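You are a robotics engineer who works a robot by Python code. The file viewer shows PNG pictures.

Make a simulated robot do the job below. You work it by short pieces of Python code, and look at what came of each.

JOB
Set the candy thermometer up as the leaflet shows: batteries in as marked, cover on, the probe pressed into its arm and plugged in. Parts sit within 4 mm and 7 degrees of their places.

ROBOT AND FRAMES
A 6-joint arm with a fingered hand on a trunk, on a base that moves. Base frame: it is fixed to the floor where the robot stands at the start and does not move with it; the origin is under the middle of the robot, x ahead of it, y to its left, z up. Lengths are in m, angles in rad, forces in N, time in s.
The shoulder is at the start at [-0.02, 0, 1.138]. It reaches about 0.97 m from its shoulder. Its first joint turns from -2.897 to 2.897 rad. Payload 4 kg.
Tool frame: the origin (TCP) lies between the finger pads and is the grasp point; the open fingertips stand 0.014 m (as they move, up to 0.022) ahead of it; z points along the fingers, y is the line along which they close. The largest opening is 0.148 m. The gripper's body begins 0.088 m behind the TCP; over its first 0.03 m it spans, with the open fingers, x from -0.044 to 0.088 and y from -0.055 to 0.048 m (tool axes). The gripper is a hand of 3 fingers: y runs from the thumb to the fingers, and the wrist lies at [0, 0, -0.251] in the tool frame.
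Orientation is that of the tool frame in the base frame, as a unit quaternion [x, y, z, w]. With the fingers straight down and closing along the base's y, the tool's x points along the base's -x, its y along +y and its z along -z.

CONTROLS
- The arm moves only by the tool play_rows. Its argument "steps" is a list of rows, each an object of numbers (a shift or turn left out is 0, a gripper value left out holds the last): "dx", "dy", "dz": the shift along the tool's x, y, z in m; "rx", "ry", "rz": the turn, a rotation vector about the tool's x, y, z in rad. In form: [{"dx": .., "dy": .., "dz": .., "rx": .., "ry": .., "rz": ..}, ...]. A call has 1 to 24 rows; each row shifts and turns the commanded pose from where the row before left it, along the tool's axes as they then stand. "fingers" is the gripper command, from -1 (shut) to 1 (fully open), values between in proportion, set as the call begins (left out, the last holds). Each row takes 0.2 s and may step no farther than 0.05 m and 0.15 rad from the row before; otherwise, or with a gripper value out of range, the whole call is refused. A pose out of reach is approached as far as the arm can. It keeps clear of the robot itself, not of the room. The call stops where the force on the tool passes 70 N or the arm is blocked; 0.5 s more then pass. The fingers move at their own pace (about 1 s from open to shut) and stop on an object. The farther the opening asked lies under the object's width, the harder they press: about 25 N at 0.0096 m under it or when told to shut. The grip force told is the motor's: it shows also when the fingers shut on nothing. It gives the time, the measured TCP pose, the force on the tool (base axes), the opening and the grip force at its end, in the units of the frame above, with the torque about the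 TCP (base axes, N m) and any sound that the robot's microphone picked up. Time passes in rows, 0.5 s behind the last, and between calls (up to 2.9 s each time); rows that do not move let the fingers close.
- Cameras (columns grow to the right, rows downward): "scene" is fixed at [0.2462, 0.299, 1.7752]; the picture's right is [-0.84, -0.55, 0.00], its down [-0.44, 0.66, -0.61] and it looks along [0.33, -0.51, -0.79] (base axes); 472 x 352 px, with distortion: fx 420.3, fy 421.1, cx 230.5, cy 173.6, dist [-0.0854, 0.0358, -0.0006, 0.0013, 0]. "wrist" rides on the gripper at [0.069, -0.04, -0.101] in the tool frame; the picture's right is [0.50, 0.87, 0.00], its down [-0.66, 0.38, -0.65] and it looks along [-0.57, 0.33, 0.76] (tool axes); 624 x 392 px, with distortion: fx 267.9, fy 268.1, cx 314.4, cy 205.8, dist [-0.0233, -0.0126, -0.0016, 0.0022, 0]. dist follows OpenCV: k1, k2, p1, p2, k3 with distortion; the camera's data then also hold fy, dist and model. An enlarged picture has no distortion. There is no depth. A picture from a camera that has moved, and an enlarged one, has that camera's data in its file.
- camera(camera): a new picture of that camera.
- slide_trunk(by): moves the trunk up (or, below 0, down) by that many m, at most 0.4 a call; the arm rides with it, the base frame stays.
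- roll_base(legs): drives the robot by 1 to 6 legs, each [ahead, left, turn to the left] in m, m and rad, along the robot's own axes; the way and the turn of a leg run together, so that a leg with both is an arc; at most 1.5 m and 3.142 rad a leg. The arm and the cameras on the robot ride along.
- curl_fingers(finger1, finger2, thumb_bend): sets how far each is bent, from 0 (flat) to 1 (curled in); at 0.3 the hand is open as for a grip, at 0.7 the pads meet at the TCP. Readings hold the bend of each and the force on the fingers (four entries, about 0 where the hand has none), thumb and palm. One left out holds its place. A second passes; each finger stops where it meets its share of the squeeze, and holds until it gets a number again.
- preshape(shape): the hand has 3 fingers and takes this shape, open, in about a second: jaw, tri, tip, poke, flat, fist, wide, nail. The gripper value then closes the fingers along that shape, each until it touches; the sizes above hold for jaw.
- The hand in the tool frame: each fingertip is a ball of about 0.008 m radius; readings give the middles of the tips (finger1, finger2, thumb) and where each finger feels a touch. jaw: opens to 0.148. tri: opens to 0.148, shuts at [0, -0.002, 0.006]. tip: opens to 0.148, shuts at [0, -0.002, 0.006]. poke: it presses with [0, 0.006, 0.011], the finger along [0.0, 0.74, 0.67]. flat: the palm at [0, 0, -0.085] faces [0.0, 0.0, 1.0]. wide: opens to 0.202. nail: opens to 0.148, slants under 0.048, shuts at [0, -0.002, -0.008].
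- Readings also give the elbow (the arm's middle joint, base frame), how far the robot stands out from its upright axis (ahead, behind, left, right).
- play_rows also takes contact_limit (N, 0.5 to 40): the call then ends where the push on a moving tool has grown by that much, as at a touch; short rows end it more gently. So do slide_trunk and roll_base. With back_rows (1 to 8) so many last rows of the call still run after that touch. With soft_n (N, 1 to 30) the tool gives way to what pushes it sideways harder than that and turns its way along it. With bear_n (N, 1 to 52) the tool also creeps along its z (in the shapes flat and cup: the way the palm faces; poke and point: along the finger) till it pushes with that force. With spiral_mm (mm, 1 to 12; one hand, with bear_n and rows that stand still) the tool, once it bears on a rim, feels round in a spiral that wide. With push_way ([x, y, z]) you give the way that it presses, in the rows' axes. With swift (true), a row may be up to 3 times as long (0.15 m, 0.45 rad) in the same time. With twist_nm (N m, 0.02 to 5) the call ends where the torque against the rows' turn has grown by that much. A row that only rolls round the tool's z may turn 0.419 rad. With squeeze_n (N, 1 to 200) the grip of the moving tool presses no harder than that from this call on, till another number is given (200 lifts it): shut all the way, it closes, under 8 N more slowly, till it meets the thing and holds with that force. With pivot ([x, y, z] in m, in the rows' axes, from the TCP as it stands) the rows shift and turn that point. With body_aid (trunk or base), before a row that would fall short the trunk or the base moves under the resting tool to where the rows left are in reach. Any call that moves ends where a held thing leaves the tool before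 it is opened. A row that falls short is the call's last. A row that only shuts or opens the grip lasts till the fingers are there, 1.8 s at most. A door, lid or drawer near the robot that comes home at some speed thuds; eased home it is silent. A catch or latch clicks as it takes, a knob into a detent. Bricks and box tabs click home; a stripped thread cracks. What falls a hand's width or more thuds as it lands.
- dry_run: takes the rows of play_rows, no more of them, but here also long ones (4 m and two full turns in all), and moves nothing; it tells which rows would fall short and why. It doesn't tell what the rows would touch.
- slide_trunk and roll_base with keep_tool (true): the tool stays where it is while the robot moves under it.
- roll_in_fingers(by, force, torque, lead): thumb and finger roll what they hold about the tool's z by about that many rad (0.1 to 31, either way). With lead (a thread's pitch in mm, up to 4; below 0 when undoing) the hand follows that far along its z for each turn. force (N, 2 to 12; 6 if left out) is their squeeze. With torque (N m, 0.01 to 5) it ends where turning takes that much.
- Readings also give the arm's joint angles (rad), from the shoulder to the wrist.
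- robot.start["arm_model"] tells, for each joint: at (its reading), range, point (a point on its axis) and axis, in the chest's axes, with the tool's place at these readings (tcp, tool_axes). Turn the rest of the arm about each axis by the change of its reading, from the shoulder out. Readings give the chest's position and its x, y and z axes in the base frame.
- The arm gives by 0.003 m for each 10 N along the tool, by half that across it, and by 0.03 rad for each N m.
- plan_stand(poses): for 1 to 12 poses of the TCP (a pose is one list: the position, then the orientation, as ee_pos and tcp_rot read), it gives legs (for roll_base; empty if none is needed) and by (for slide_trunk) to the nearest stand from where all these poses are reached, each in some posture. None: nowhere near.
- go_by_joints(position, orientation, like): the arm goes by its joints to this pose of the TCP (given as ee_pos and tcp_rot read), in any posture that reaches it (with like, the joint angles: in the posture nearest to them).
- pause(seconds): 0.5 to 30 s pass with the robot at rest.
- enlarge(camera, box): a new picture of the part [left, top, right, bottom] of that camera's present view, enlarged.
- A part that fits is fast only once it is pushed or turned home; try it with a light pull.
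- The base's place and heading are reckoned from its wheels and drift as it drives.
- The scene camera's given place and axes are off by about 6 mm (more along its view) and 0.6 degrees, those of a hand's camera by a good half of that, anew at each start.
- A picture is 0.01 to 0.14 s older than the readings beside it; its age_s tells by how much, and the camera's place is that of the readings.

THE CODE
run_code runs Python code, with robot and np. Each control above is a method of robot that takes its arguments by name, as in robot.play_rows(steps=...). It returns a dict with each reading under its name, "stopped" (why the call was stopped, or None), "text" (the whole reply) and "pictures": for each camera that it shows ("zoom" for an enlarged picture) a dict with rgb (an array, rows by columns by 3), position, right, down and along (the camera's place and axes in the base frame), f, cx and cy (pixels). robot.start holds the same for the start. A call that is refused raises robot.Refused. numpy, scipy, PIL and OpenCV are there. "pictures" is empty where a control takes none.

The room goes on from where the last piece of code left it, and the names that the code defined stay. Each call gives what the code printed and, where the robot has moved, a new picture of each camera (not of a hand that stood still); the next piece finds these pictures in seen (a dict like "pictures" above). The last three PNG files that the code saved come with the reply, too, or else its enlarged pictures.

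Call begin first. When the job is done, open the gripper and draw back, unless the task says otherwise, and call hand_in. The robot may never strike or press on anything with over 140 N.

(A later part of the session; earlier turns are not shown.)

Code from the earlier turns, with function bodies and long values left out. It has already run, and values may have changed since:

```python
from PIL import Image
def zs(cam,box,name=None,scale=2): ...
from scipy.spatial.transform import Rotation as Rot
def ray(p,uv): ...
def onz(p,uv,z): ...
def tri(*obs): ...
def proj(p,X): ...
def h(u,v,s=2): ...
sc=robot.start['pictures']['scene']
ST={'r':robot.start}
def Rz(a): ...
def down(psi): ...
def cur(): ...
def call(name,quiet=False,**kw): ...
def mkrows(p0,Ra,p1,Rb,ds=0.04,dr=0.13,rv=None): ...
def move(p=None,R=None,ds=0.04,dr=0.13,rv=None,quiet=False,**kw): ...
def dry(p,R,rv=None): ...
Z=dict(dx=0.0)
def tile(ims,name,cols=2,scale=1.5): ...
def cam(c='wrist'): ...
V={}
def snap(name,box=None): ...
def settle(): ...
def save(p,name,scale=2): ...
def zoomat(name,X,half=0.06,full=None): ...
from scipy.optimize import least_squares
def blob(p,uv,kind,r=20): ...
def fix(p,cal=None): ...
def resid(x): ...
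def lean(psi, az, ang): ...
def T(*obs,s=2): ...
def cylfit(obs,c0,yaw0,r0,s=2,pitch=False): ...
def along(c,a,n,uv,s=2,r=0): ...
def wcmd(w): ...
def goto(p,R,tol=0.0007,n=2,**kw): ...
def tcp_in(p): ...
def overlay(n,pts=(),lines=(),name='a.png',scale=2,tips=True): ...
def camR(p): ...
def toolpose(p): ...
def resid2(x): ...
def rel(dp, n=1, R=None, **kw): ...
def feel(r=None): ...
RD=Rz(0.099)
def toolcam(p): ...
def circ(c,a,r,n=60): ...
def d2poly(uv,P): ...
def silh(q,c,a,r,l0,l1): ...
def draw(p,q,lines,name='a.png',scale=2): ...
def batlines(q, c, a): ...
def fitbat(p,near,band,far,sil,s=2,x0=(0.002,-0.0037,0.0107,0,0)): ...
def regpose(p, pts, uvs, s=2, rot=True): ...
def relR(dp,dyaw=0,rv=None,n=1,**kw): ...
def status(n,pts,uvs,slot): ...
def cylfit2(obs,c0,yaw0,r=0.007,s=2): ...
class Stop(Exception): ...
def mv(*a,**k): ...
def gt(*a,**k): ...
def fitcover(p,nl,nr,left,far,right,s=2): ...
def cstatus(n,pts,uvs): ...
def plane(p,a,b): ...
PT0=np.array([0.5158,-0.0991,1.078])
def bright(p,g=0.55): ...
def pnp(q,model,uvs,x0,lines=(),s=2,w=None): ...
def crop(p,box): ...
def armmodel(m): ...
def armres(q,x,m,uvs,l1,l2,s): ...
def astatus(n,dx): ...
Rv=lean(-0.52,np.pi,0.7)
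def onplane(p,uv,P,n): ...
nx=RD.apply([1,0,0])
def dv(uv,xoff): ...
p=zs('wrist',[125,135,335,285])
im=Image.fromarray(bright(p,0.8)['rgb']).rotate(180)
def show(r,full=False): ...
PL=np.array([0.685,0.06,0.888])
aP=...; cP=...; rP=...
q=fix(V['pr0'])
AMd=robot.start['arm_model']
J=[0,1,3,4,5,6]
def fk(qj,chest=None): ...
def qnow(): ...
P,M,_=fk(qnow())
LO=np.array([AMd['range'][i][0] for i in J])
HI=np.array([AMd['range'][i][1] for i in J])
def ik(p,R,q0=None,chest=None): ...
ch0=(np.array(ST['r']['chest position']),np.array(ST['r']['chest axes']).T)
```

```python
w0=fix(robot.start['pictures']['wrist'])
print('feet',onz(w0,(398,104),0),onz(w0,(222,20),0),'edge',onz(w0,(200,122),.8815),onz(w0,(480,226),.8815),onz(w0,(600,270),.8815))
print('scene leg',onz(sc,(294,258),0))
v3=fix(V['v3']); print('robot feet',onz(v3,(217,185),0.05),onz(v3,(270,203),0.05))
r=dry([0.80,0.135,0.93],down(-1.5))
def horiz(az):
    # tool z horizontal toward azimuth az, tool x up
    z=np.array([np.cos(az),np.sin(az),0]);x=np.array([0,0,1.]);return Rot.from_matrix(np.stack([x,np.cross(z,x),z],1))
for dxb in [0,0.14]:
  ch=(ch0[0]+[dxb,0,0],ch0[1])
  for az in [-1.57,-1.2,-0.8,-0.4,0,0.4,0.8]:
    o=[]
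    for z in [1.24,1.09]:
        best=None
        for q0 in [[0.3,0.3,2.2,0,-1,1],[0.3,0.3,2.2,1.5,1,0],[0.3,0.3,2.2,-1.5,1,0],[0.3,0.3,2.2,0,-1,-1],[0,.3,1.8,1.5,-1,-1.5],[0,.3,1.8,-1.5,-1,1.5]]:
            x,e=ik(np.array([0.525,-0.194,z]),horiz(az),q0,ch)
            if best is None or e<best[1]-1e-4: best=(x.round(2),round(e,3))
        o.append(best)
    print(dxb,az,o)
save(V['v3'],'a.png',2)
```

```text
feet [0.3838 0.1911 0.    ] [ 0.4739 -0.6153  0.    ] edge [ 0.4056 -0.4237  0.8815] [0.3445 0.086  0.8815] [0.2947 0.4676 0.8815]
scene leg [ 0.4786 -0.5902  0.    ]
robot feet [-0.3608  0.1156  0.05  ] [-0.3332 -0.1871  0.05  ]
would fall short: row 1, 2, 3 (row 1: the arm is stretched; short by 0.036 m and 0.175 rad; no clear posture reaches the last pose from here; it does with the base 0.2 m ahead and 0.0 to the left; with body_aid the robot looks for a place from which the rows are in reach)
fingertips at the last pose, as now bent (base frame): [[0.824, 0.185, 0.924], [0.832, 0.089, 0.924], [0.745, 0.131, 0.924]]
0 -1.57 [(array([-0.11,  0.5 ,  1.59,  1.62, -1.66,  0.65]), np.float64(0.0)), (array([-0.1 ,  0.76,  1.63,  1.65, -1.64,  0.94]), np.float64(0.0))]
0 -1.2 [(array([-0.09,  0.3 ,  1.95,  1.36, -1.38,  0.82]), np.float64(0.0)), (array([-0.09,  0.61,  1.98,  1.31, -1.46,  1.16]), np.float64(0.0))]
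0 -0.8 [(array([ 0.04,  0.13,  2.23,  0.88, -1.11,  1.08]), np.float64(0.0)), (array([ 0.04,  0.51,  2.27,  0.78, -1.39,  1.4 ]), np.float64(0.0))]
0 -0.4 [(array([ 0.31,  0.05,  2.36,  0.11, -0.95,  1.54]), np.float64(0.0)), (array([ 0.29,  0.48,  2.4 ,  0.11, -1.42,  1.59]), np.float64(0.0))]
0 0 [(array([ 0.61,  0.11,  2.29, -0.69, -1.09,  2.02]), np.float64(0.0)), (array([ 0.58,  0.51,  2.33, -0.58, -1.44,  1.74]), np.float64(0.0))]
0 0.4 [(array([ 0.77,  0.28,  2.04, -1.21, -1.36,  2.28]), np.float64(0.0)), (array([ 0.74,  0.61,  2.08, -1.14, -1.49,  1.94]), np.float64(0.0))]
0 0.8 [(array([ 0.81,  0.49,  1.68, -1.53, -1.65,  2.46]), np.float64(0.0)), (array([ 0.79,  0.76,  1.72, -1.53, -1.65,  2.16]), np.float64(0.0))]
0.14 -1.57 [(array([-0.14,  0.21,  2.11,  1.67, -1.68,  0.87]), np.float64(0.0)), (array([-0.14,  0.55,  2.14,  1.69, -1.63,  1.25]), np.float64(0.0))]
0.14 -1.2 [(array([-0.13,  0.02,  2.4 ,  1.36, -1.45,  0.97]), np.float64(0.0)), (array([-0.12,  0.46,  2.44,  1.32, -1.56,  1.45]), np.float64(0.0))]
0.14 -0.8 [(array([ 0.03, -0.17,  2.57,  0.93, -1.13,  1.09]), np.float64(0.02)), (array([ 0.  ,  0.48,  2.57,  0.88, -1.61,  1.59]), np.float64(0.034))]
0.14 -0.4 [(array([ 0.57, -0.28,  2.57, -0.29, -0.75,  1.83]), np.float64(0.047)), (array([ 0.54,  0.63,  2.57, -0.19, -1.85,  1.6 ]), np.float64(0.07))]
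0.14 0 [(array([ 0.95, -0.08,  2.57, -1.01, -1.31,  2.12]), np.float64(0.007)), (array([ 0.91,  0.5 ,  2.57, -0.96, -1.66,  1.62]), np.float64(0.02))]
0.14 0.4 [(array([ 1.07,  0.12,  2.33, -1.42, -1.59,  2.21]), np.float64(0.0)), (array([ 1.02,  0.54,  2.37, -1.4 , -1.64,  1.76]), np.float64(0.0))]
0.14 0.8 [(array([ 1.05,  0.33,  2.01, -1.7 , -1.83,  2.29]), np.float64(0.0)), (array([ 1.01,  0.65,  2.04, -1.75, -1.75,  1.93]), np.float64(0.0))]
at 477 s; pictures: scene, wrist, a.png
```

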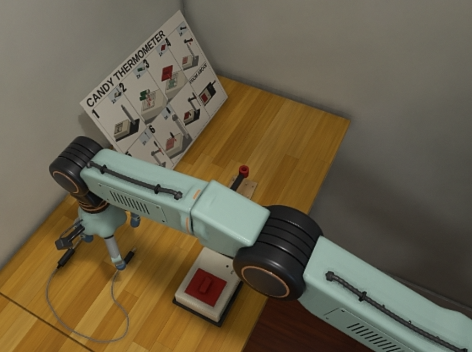

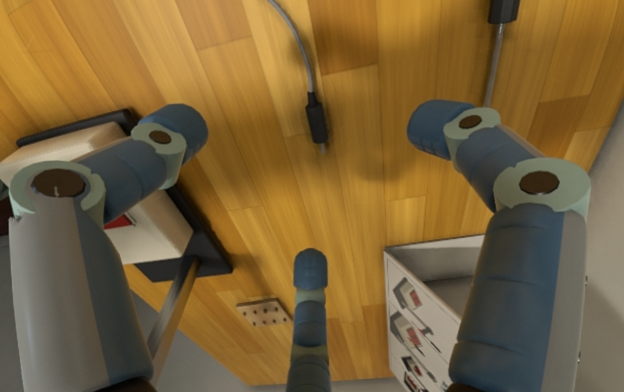

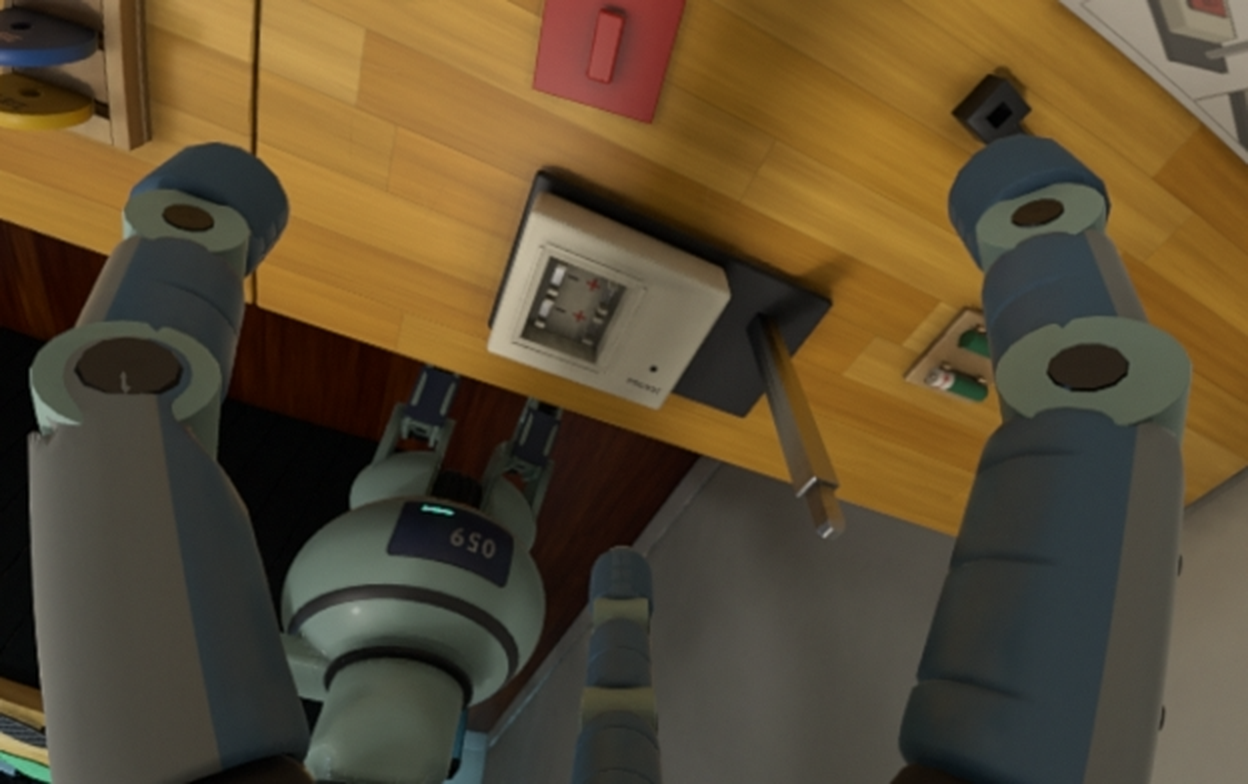

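```python
mv([0.60,0.10,1.15],down(-2.2),quiet=True)
mv([0.36,0.12,1.15],down(-3.4),fingers=1,quiet=True); settle()
snap('ft0'); save(bright(V['ft0'],0.6),'a.png')
r=call('slide_trunk',by=-0.05,keep_tool=True); show(r,1)
```

```text
t 482.5 pos [0.3618, 0.1189, 1.1505] q [0.991, -0.132, -0.002, 0.0] F [-1.0, -0.4, -0.6] M [-0.01, 0.03, 0.02] w 0.1473 g 0.0 stop None []
time: 482.5
ee_pos: [0.3618, 0.1189, 1.1505]
tcp_rot: [0.991, -0.132, -0.002, 0.0]
ft_force: [-1.0, -0.4, -0.6]
moment: [-0.01, 0.03, 0.02]
gripper_width: 0.1473
grip_force: 0.0
shape: jaw
bend: [0.3, 0.3, 0.3]
finger forces: [0.0, 0.0, 0.0, 0.0, 0.0, 0.1]
fingertips: [[0.0713, 0.0417, 0.0057], [-0.0715, 0.0407, 0.0061], [0.0003, -0.0819, 0.0065]]
joint angles: [-0.34, -0.072, 0.0, 1.749, -0.054, 1.312, 2.183]
elbow: [0.0374, 0.0079, 1.4553]
trunk travel left (down, up): [-0.235, 0.082]
robot x, y, heading: [-0.0026, 0.0004, -0.0]
stands out: [0.466, 0.298, 0.357, 0.26]
chest position: [-0.0617, 0.0014, 1.0885]
chest axes: [[0.9866, 0.0, -0.163], [0.0, 1.0, 0.0], [0.163, 0.0, 0.9866]]
at 482 s; pictures: scene, wrist, a.png
```

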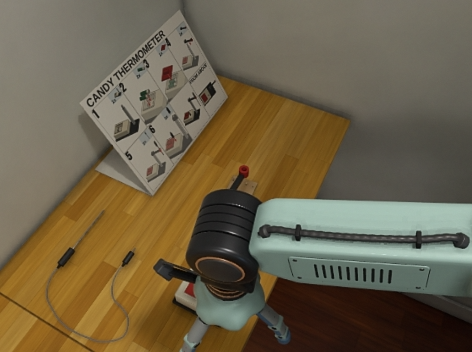

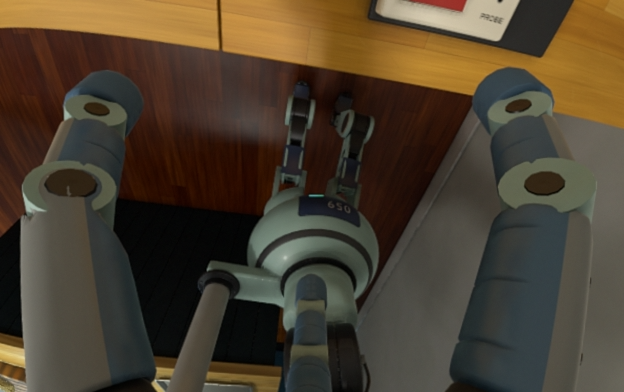

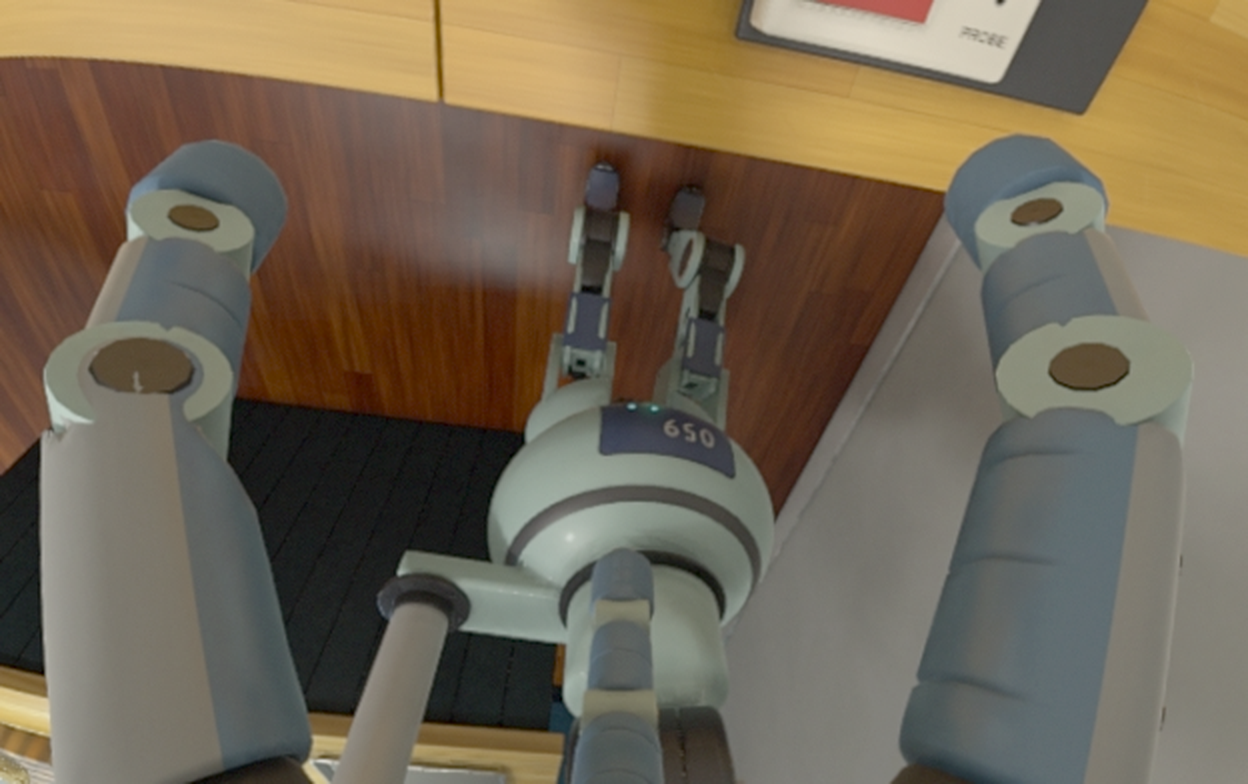

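```python
r=call('slide_trunk',by=0.05,keep_tool=True); print(r['chest position'],r['chest axes'])
print('led',T(('v3',(437,510)),('ft0',(643,407))),'59',T(('v3',(473,540)),('ft0',(690,433))))
q=fix(V['ft0']); print('toes',onz(q,h(604,166),0.0),onz(q,h(690,186),0.0),'knee?',onz(q,h(718,260),0.3))
```

```text
t 484.0 pos [0.3618, 0.1204, 1.1515] q [0.991, -0.132, -0.003, 0.0] F [0.3, -0.7, -0.7] M [0.0, -0.03, -0.01] w 0.1473 g 0.1 stop None []
[-0.051, 0.0005, 1.1396] [[0.9927, 0.0, -0.1209], [0.0, 1.0, 0.0], [0.1209, 0.0, 0.9927]]
led (array([0.0859, 0.0299, 0.8135]), array([0.002, 0.002])) 59 (array([ 0.0832, -0.0217,  0.8365]), array([0.0017, 0.0017]))
toes [0.0754 0.1011 0.    ] [ 0.0839 -0.0963  0.    ] knee? [ 0.0542 -0.1357  0.3   ]
at 484 s; pictures: scene, wrist
```

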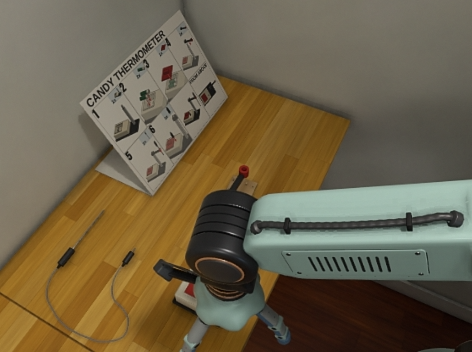

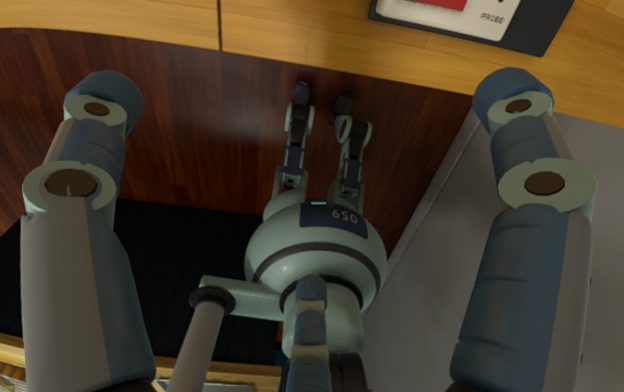

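```python
RG=np.array([0.5252,-0.1936,1.066])
mv([0.45,-0.05,1.16],down(-2.9),fingers=0.2,quiet=True)
mv([0.525,-0.20,1.125],down(-2.9),quiet=True); settle(); zoomat('rg0',RG,0.025)
mv([0.525,-0.20,1.125],down(-1.0),quiet=True); settle(); zoomat('rg1',RG,0.025)
tile([bright(V['rg0'],.7),bright(V['rg1'],.7)],'a.png',scale=1.5)
mv([0.55,0.05,1.16],down(-1.5),quiet=True)
r=call('roll_base',legs=[[0.17,0.0,0.0]]); show(r,1)
```

```text
t 495.1 pos [0.72, 0.0504, 1.1593] q [0.679, 0.734, 0.001, -0.001] F [-0.4, -0.5, -0.3] M [-0.01, 0.01, 0.01] w 0.0886 g 0.0 stop None []
time: 495.1
ee_pos: [0.72, 0.0504, 1.1593]
tcp_rot: [0.679, 0.734, 0.001, -0.001]
ft_force: [-0.4, -0.5, -0.3]
moment: [-0.01, 0.01, 0.01]
gripper_width: 0.0886
grip_force: 0.0
shape: jaw
bend: [0.46, 0.46, 0.46]
finger forces: [0.0, 0.1, 0.0, 0.1, 0.0, 0.0]
fingertips: [[0.0452, 0.0264, 0.0057], [-0.0444, 0.0259, 0.0056], [-0.0002, -0.0524, 0.006]]
joint angles: [-0.093, 0.428, 0.0, 1.206, -0.009, 1.388, 0.016]
elbow: [0.3766, 0.0169, 1.4355]
trunk travel left (down, up): [-0.285, 0.032]
robot x, y, heading: [0.1652, -0.0006, -0.0]
stands out: [0.605, 0.27, 0.357, 0.26]
chest position: [0.1171, 0.0009, 1.1394]
chest axes: [[0.9926, -0.0006, -0.1213], [0.0006, 1.0, 0.0], [0.1213, -0.0001, 0.9926]]
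at 495 s; pictures: scene, wrist, a.png
```

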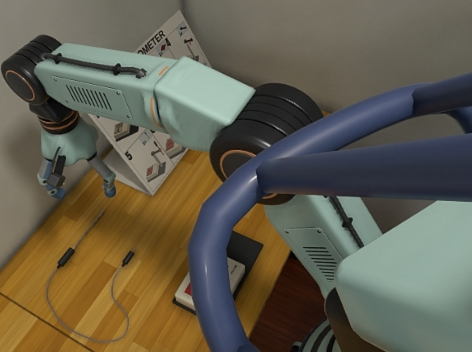

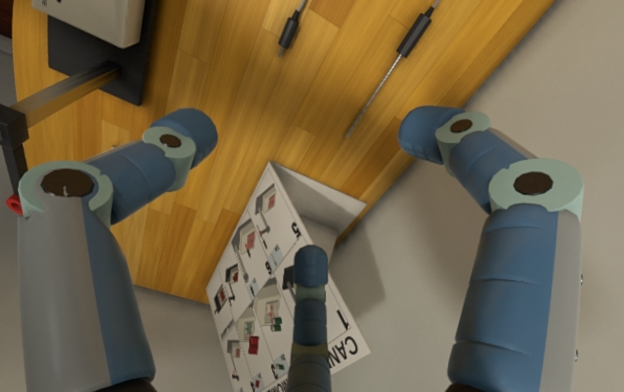

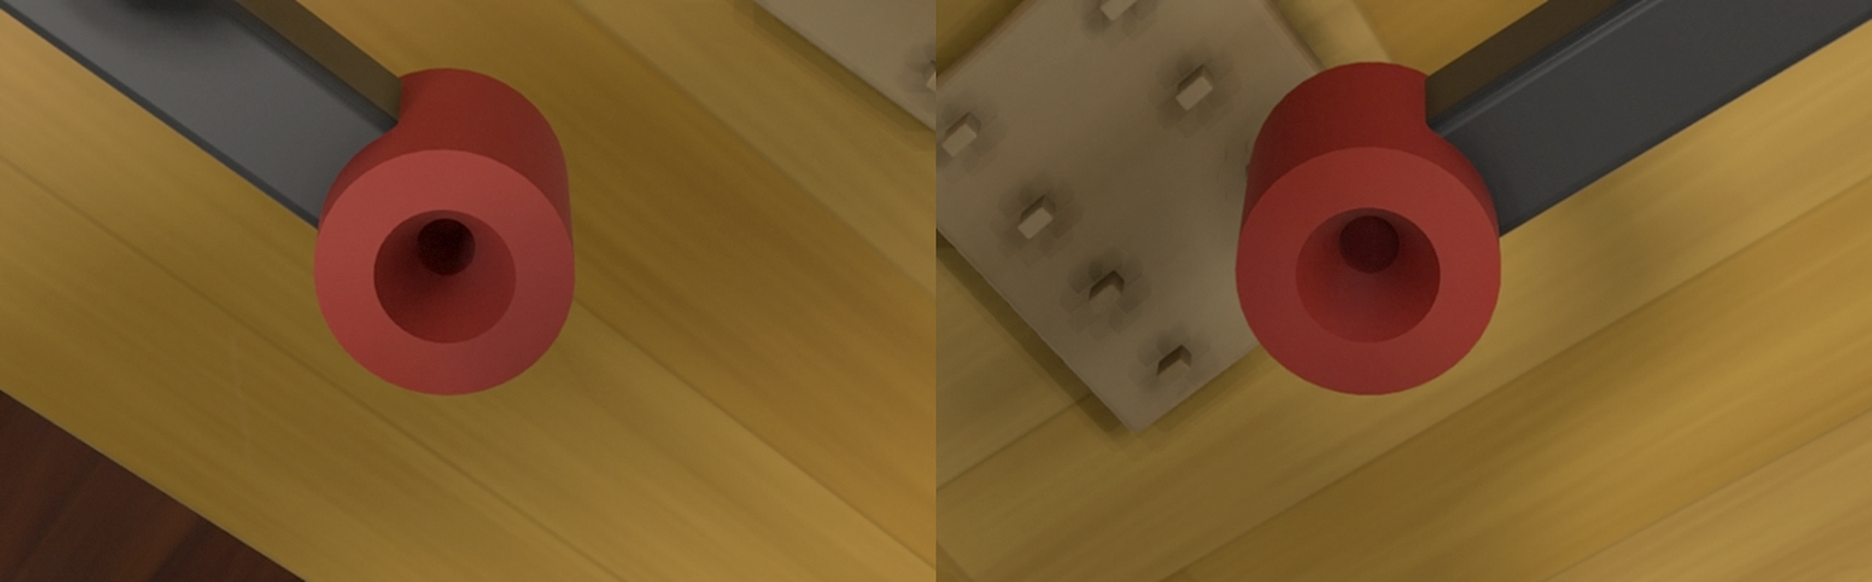

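```python
RG,e=T(('rg0',(444,276)),('rg1',(432,275)),s=1.5); print('ring',RG,e,T(('rg0',(446,246)),('rg1',(433,244)),s=1.5))
PH=np.array([0.8062,0.1356,0.8885]); PYAW=np.arctan2(0.1584+0.0123,0.804-0.8248); print(PYAW)
mv([0.795,0.14,1.0],down(-0.9),fingers=0.0); settle(); zoomat('pr1',PH,0.04); save(bright(V['pr1'],.6),'a.png')
mv([0.80,0.14,1.0],down(-2.3)); settle(); zoomat('pr2',PH,0.04); save(bright(V['pr2'],.6),'b.png'); snap('pr2f')
```

```text
ring [ 0.5247 -0.1943  1.066 ] [0.0006 0.0006] (array([ 0.5247, -0.1942,  1.0601]), array([0.0006, 0.0006]))
1.692049773294992
t 496.6 pos [0.7938, 0.139, 1.0015] q [0.436, 0.9, 0.0, 0.0] F [0.1, -0.2, 0.2] M [0.01, 0.02, 0.01] w 0.0741 g 0.1 stop None []
t 499.8 pos [0.8012, 0.1392, 0.9996] q [0.913, 0.409, -0.001, 0.0] F [-0.6, 0.2, -0.3] M [0.02, 0.0, -0.05] w 0.0741 g 0.0 stop None []
at 500 s; pictures: scene, wrist, a.png, b.png
```

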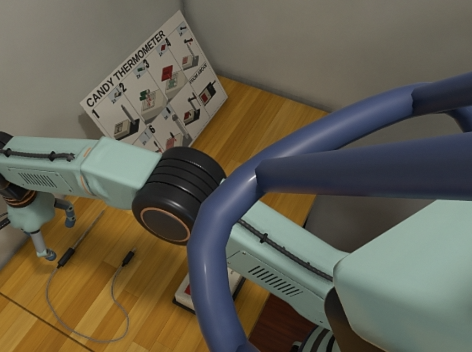

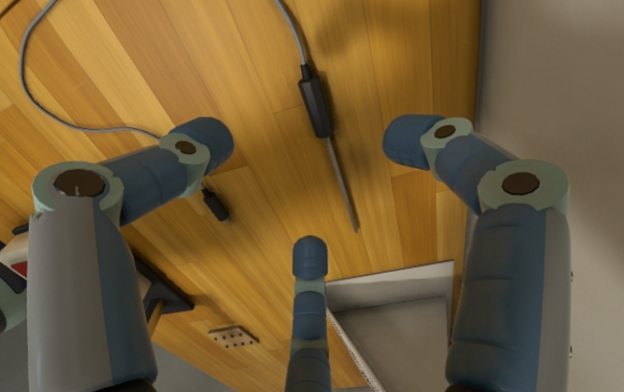

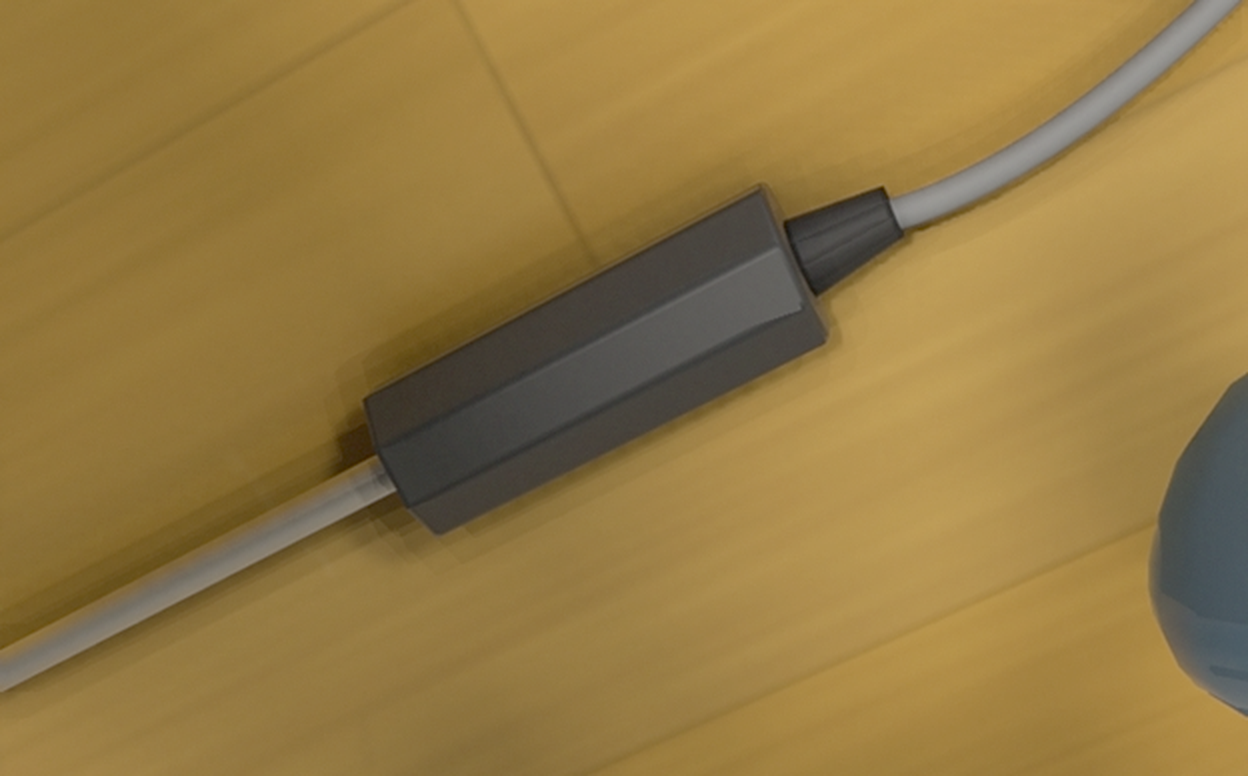

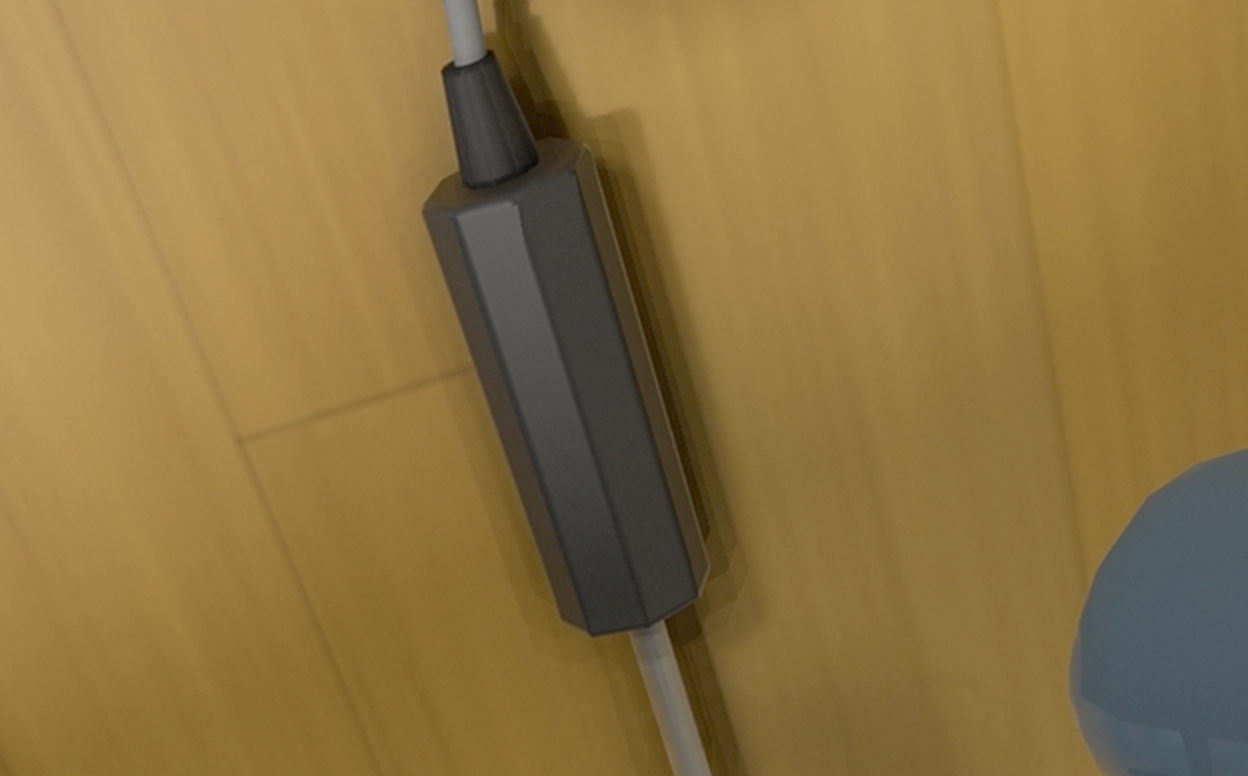

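```python
HP={}
for k,a,b in [('r-',(779,247),(457,213)),('r+',(801,310),(516,203)),('f-',(380,449),(590,634)),('f+',(407,508),(648,626))]:
    HP[k],e=T(('pr1',a),('pr2',b)); print(k,HP[k],e)
rear=(HP['r-']+HP['r+'])/2;front=(HP['f-']+HP['f+'])/2; d=rear-front; print(np.linalg.norm(d),np.arctan2(d[1],d[0]),np.linalg.norm(HP['r-']-HP['r+']))
tipw=onz(fix(V['pr2f']),(357,231),(rear[2]+front[2])/2-0.0075); print(tipw,np.linalg.norm((tipw-front)[:2]),np.arctan2(*(rear-tipw)[[1,0]]))
PYAW=np.arctan2(*(rear-tipw)[[1,0]]); RPr=down(PYAW-np.pi)
PH=(rear+front)/2-[0,0,0.0075]
pg=PH+RPr.apply([0.003,0.0055,0])
gt([pg[0],pg[1],0.95],RPr,fingers=wcmd(0.034))
gt([pg[0],pg[1],0.915],RPr); settle()
snap('pr3',[170,60,470,280]); overlay('pr3',lines=[[HP[k] for k in['r-','r+','f+','f-','r-']]]); print(toolpose(V['pr3'])[0],pg)
```

```text
r- [0.7959 0.1565 0.8998] [0.0004 0.0004]
r+ [0.8015 0.1567 0.9015] [0.0004 0.0004]
f- [0.7999 0.1137 0.9002] [0.0003 0.0003]
f+ [0.806  0.1139 0.9013] [0.0003 0.0003]
0.042972524548176946 1.6702281458360888 0.005875584941034736
[ 0.8188 -0.0046  0.8932] 0.11942992648058703 1.6947302174169387
t 503.0 pos [0.8053, 0.1409, 0.9509] q [0.66, 0.751, 0.001, -0.001] F [0.3, -0.5, -0.2] M [-0.03, -0.01, -0.03] w 0.0335 g 0.1 stop None []
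t 504.7 pos [0.8047, 0.1381, 0.9147] q [0.661, 0.751, 0.0, -0.002] F [-0.2, 0.5, -0.2] M [-0.04, 0.03, 0.0] w 0.0334 g 0.1 stop None []
[0.8039 0.1378 0.9153] [0.8059 0.1389 0.8932]
at 505 s; pictures: scene, wrist, a.png
```

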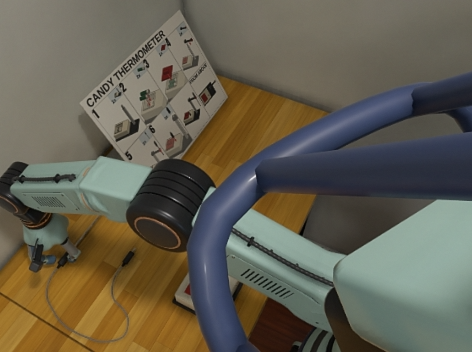

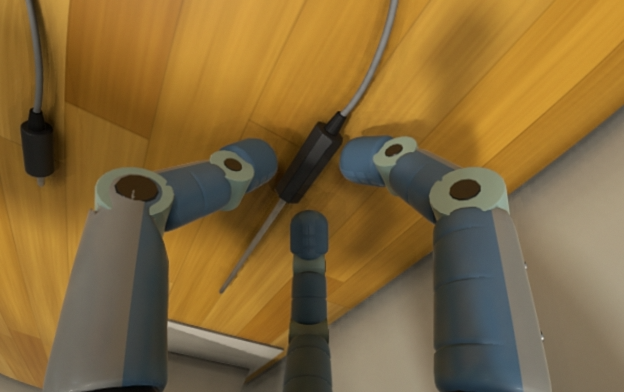

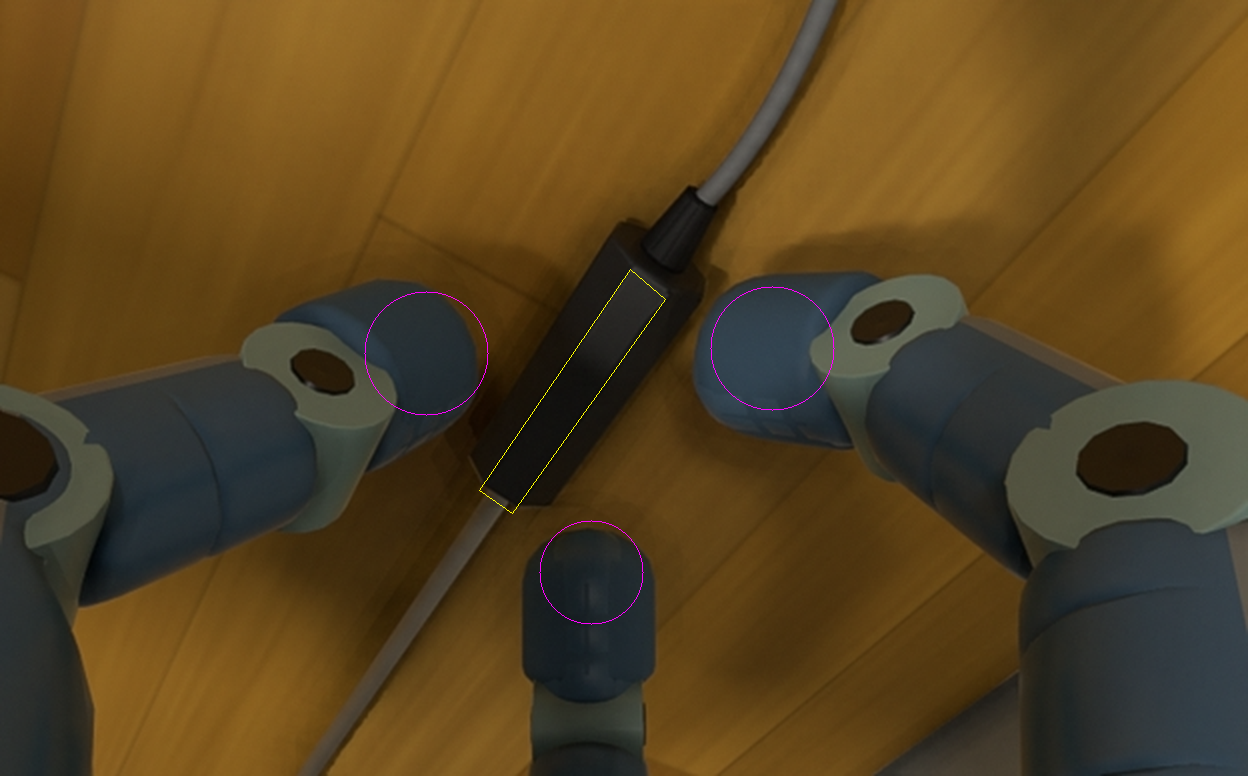

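```python
rel([0.0015,0.002,-0.008],3)
rel([0,0,-0.014],16,contact_limit=2.5); feel()
rel([0,0,0.001],1)
r=call('play_rows',steps=[Z]*8,fingers=wcmd(0.008),squeeze_n=12); feel()
snap('pr4')
r=rel([0,0,0.015],5); feel()
call('pause',seconds=3); feel()
snap('pr5'); save(bright(V['pr4'],.7),'a.png'); save(bright(V['pr5'],.7),'b.png')
```

```text
t 506.1 pos [0.8073, 0.1388, 0.9072] q [0.661, 0.751, 0.0, -0.002] F [-0.7, -0.3, -0.1] M [-0.01, 0.03, -0.02] w 0.0334 g 0.0 stop None []
t 510.0 pos [0.806, 0.1399, 0.8964] q [0.661, 0.751, 0.0, -0.002] F [0.3, -0.2, 1.3] M [0.02, 0.01, 0.0] w 0.0334 g 0.0 stop stopped in row 16: the force on the tool changed by as much as was asked; the commanded pose now lies on the row's line, as far along as the tool got []
  ff [0.5, 0.2, 0.0, 0.1, 0.0, 0.0] tips [[0.0226, 0.0126, 0.0064], [-0.0217, 0.0128, 0.0057], [0.0, -0.0253, 0.0061]] touch [[0.0187, 0.0129, 0.014], None, None] mean None bend [0.61, 0.61, 0.61] []
t 510.5 pos [0.805, 0.1393, 0.8954] q [0.661, 0.751, 0.0, -0.002] F [0.2, 1.0, -1.0] M [0.01, -0.01, 0.0] w 0.0334 g 0.2 stop None []
t 512.8 pos [0.8052, 0.1393, 0.8954] q [0.661, 0.751, 0.0, -0.002] F [-0.1, -0.3, -0.2] M [0.02, -0.01, -0.02] w 0.0212 g 12.1 stop None []
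  ff [6.3, 5.9, 0.0, 0.1, 11.0, 0.0] tips [[0.0071, 0.0081, 0.0018], [-0.0072, 0.0075, 0.0013], [-0.0001, -0.0177, 0.0059]] touch [[0.0061, 0.0038, 0.003], [-0.0057, 0.0041, 0.0029], [-0.0002, -0.0133, 0.0054]] mean [0.09, 0.06, 0.12] bend [0.71, 0.7, 0.64] []
t 514.1 pos [0.8048, 0.1405, 0.9104] q [0.661, 0.751, 0.0, -0.002] F [-0.3, 1.0, -0.5] M [0.03, 0.0, 0.0] w 0.0212 g 12.0 stop None []
  ff [6.4, 6.0, 0.0, 0.0, 11.0, 0.0] tips [[0.0071, 0.0081, 0.0018], [-0.0072, 0.0075, 0.0013], [-0.0001, -0.0177, 0.0059]] touch [[0.0064, 0.0042, 0.0024], [-0.0055, 0.0038, 0.003], [-0.0003, -0.0125, 0.006]] mean None bend [0.71, 0.7, 0.64] []
t 517.1 pos [0.8049, 0.1405, 0.9102] q [0.661, 0.751, 0.0, -0.002] F [0.3, 0.4, -0.7] M [0.01, 0.01, -0.04] w 0.0212 g 12.0 stop None []
  ff [6.4, 6.1, 0.1, 0.0, 11.0, 0.1] tips [[0.0071, 0.0081, 0.0018], [-0.0072, 0.0075, 0.0013], [-0.0001, -0.0177, 0.0059]] touch [[0.0064, 0.0037, 0.0028], [-0.0063, 0.0039, 0.0032], [0.0004, -0.0132, 0.0056]] mean [0.12, 0.09, -0.24] bend [0.71, 0.7, 0.64] []
at 517 s; pictures: scene, wrist, a.png, b.png
```

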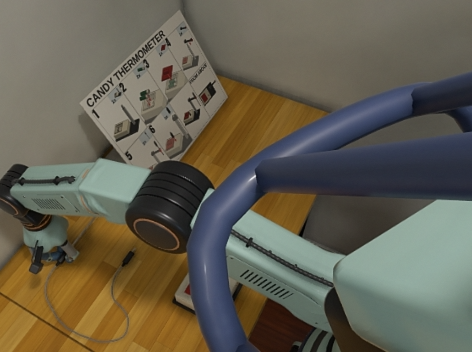

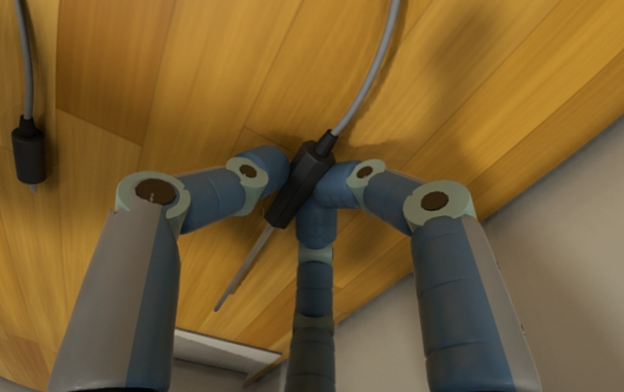

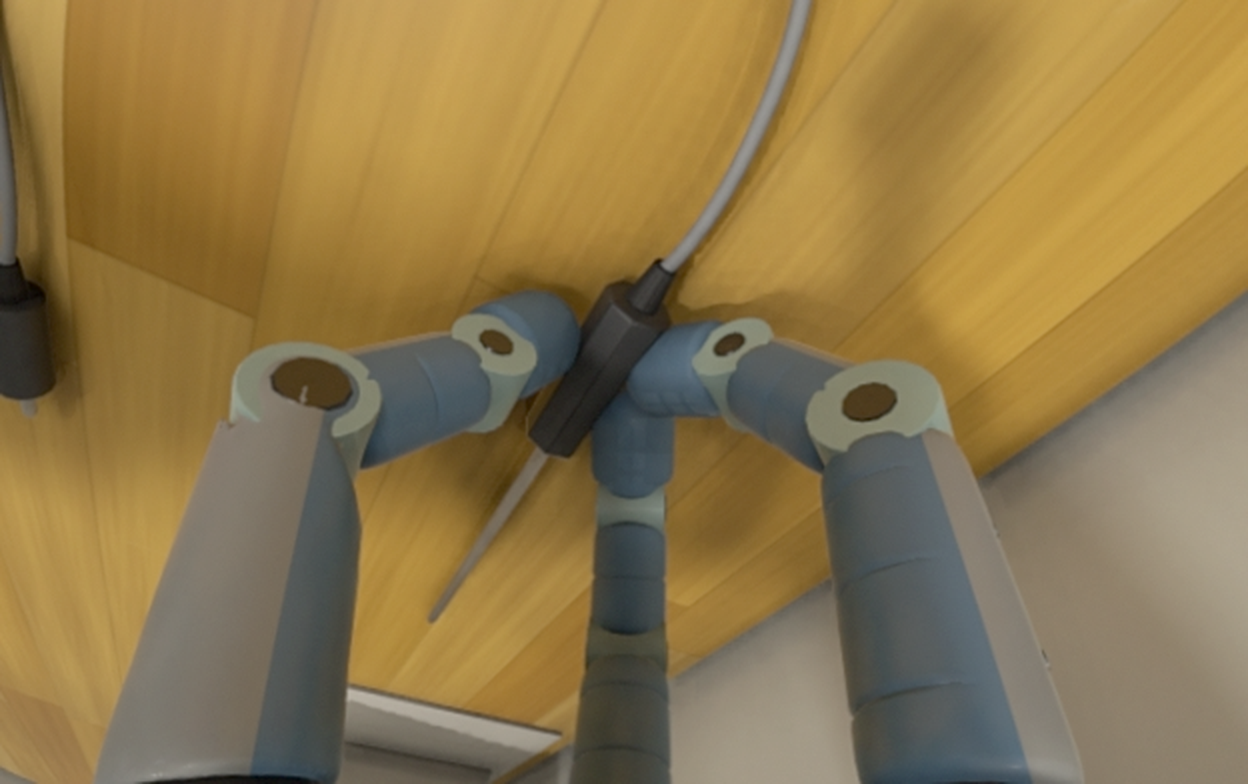

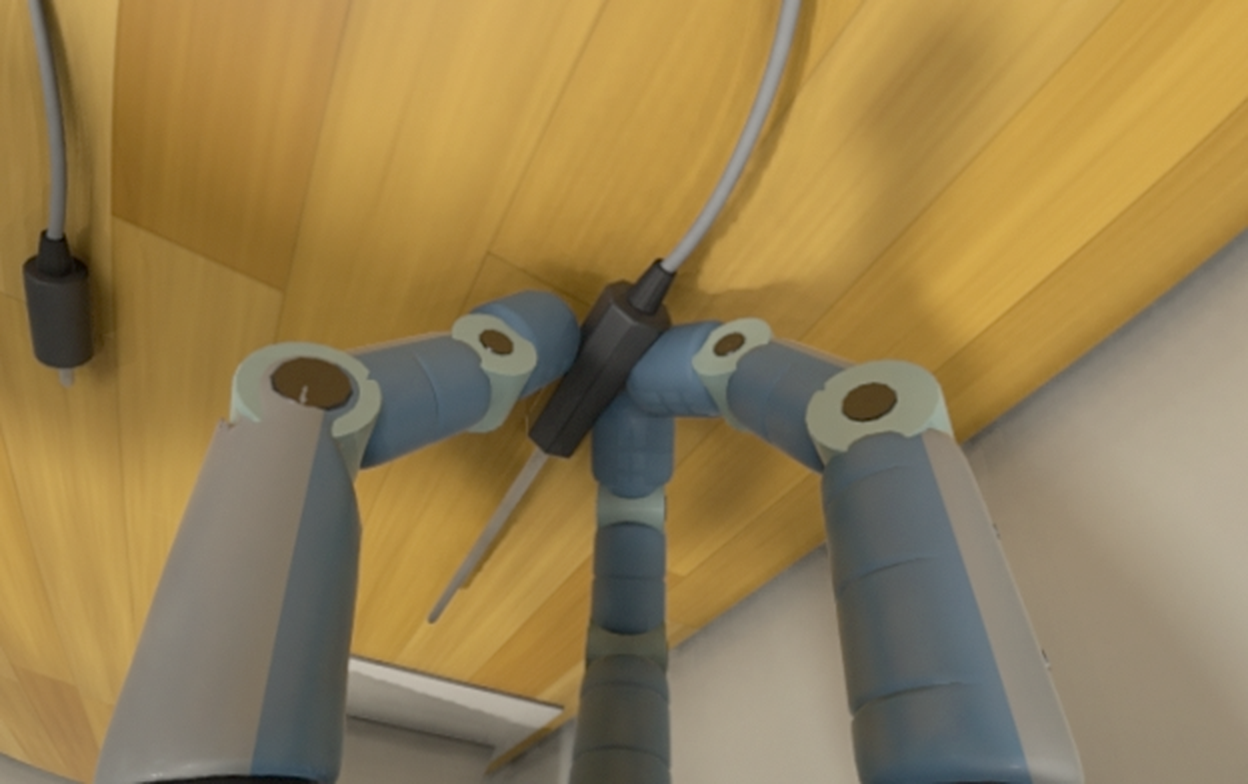

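```python
cp=np.array([onz(sc,uv,0.883) for uv in [(58,268),(50,281),(48,294),(53,310),(70,330),(87,339),(103,342),(120,337),(128,325),(127,312),(119,304),(113,296),(112,285),(116,272),(122,265)]])
print('cord',np.linalg.norm(np.diff(cp,axis=0),axis=1).sum())
mv([0.805,0.14,1.0],RPr,ds=0.015); feel()
r=call('roll_base',legs=[[-0.168,0.0,0.0]]); print(r['robot x, y, heading']); feel()
```

```text
cord 0.47336991935198797
t 518.7 pos [0.8064, 0.1407, 1.0009] q [0.664, 0.748, 0.002, -0.001] F [0.1, -0.1, 0.0] M [-0.03, 0.0, -0.01] w 0.0212 g 12.1 stop None []
  ff [6.4, 6.1, 0.0, 0.0, 11.0, 0.1] tips [[0.0071, 0.0081, 0.0018], [-0.0072, 0.0075, 0.0013], [-0.0001, -0.0177, 0.0059]] touch [[0.0059, 0.0036, 0.0035], [-0.0065, 0.0037, 0.0031], [0.0009, -0.0127, 0.0057]] mean None bend [0.71, 0.7, 0.64] []
t 520.5 pos [0.6376, 0.1424, 1.0017] q [0.663, 0.748, -0.001, 0.004] F [-0.4, 0.0, -0.2] M [0.01, 0.0, -0.01] w 0.0212 g 11.6 stop None []
[0.0009, -0.0018, 0.002]
  ff [6.5, 6.1, 0.0, 0.0, 10.9, 0.1] tips [[0.0071, 0.0081, 0.0018], [-0.0072, 0.0075, 0.0013], [-0.0001, -0.0177, 0.0059]] touch [[0.0064, 0.0041, 0.0031], [-0.0059, 0.0043, 0.0026], [0.0007, -0.0131, 0.0063]] mean None bend [0.71, 0.7, 0.64] []
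at 521 s; pictures: scene, wrist
```

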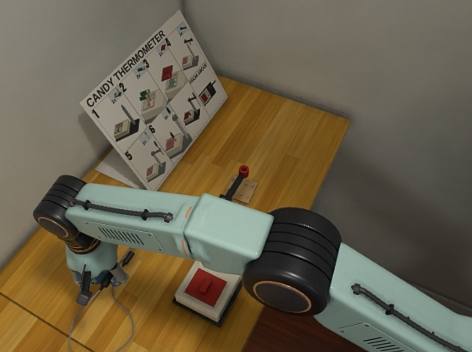

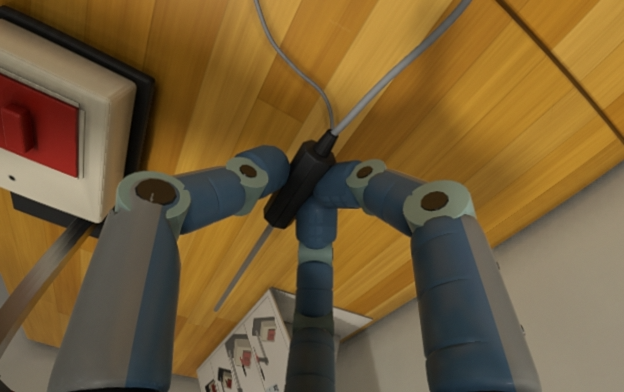

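```python
def simpath(ps):
    q=qnow(); p0,Ra=cur()
    for p,R in ps:
        rv=(R*Ra.inv()).as_rotvec(); mx=0;me=0
        for t in np.linspace(0,1,15)[1:]:
            q2,e=ik(p0+(np.array(p)-p0)*t,Rot.from_rotvec(rv*t)*Ra,q); mx=max(mx,abs(q2-q).max()); me=max(me,e); q=q2
        print(q.round(2),'maxstep',round(mx,2),'err',round(me,4)); p0,Ra=np.array(p),R
az=0.17
P1=[0.645,0.11,1.03]
simpath([(P1,down(-np.pi+az)),([0.645,0.11,1.11],horiz(az)),([0.62,0.0,1.245],horiz(az)),([0.525,-0.194,1.245],horiz(0.2)),([0.525,-0.194,1.09],horiz(0.2))])
mv(P1,down(-np.pi+az),dr=0.08); feel()
dry([0.645,0.11,1.11],horiz(az))
```

```text
[-0.17  0.84  0.83 -0.02  1.35  1.57] maxstep 0.11 err 0.0
[-0.15  0.52  2.1  -0.02 -1.17  1.56] maxstep 0.21 err 0.0
[ 0.12  0.17  2.15 -0.36 -0.91  1.82] maxstep 0.03 err 0.0
[ 0.71  0.18  2.18 -0.99 -1.22  2.18] maxstep 0.05 err 0.0
[ 0.68  0.56  2.22 -0.88 -1.45  1.83] maxstep 0.03 err 0.0
t 525.0 pos [0.6466, 0.1108, 1.0291] q [0.996, 0.084, 0.0, 0.0] F [-0.4, 0.3, -1.5] M [-0.01, 0.03, -0.02] w 0.0209 g 11.6 stop None []
  ff [6.7, 6.1, 0.0, 0.0, 11.0, 0.1] tips [[0.0071, 0.0081, 0.0018], [-0.0072, 0.0075, 0.0013], [-0.0001, -0.0177, 0.0059]] touch [[0.0051, 0.0039, 0.0044], [-0.0055, 0.0037, 0.0031], [-0.0002, -0.0126, 0.0059]] mean None bend [0.71, 0.7, 0.64] []
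every row is in reach
fingertips at the last pose, as now bent (base frame): [[0.648, 0.101, 1.117], [0.648, 0.101, 1.103], [0.647, 0.128, 1.11]]
at 525 s; pictures: scene, wrist
```

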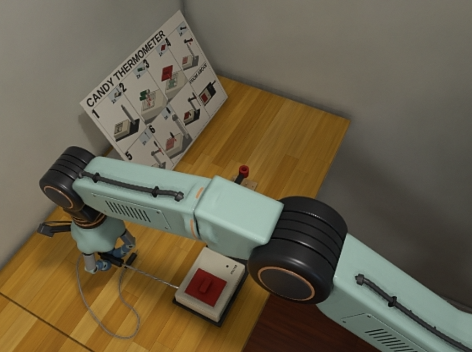

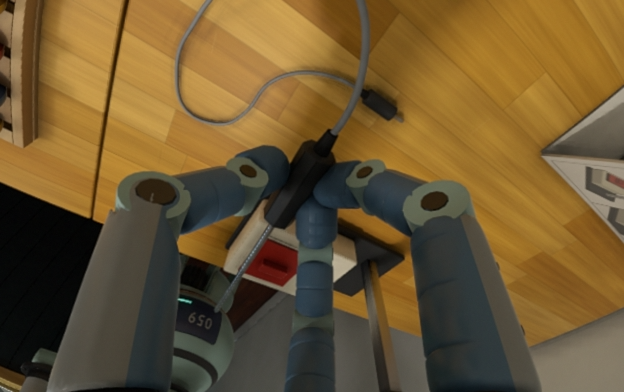

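```python
mv([0.645,0.11,1.05],down(-np.pi+az),quiet=True)
mv([0.645,0.11,1.12],horiz(az),dr=0.07); feel(); print(ST['r']['joint angles']); settle()
snap('pv0',[170,110,400,330]); save(bright(V['pv0'],.7),'a.png')
```

```text
t 530.8 pos [0.6439, 0.1124, 1.1189] q [0.704, 0.059, 0.705, -0.061] F [-0.3, -0.1, 0.2] M [0.0, 0.04, -0.02] w 0.0209 g 12.2 stop None []
  ff [6.8, 6.4, 0.1, 0.1, 11.0, 0.1] tips [[0.0059, 0.0079, 0.002], [-0.0072, 0.0075, 0.0013], [-0.0001, -0.0177, 0.0059]] touch [[0.005, 0.0038, 0.003], [-0.0063, 0.0039, 0.0026], [-0.0004, -0.0127, 0.0059]] mean None bend [0.71, 0.7, 0.64] []
[-0.159, 0.499, 0.0, 2.108, -0.01, -1.159, 1.559]
at 531 s; pictures: scene, wrist, a.png
```

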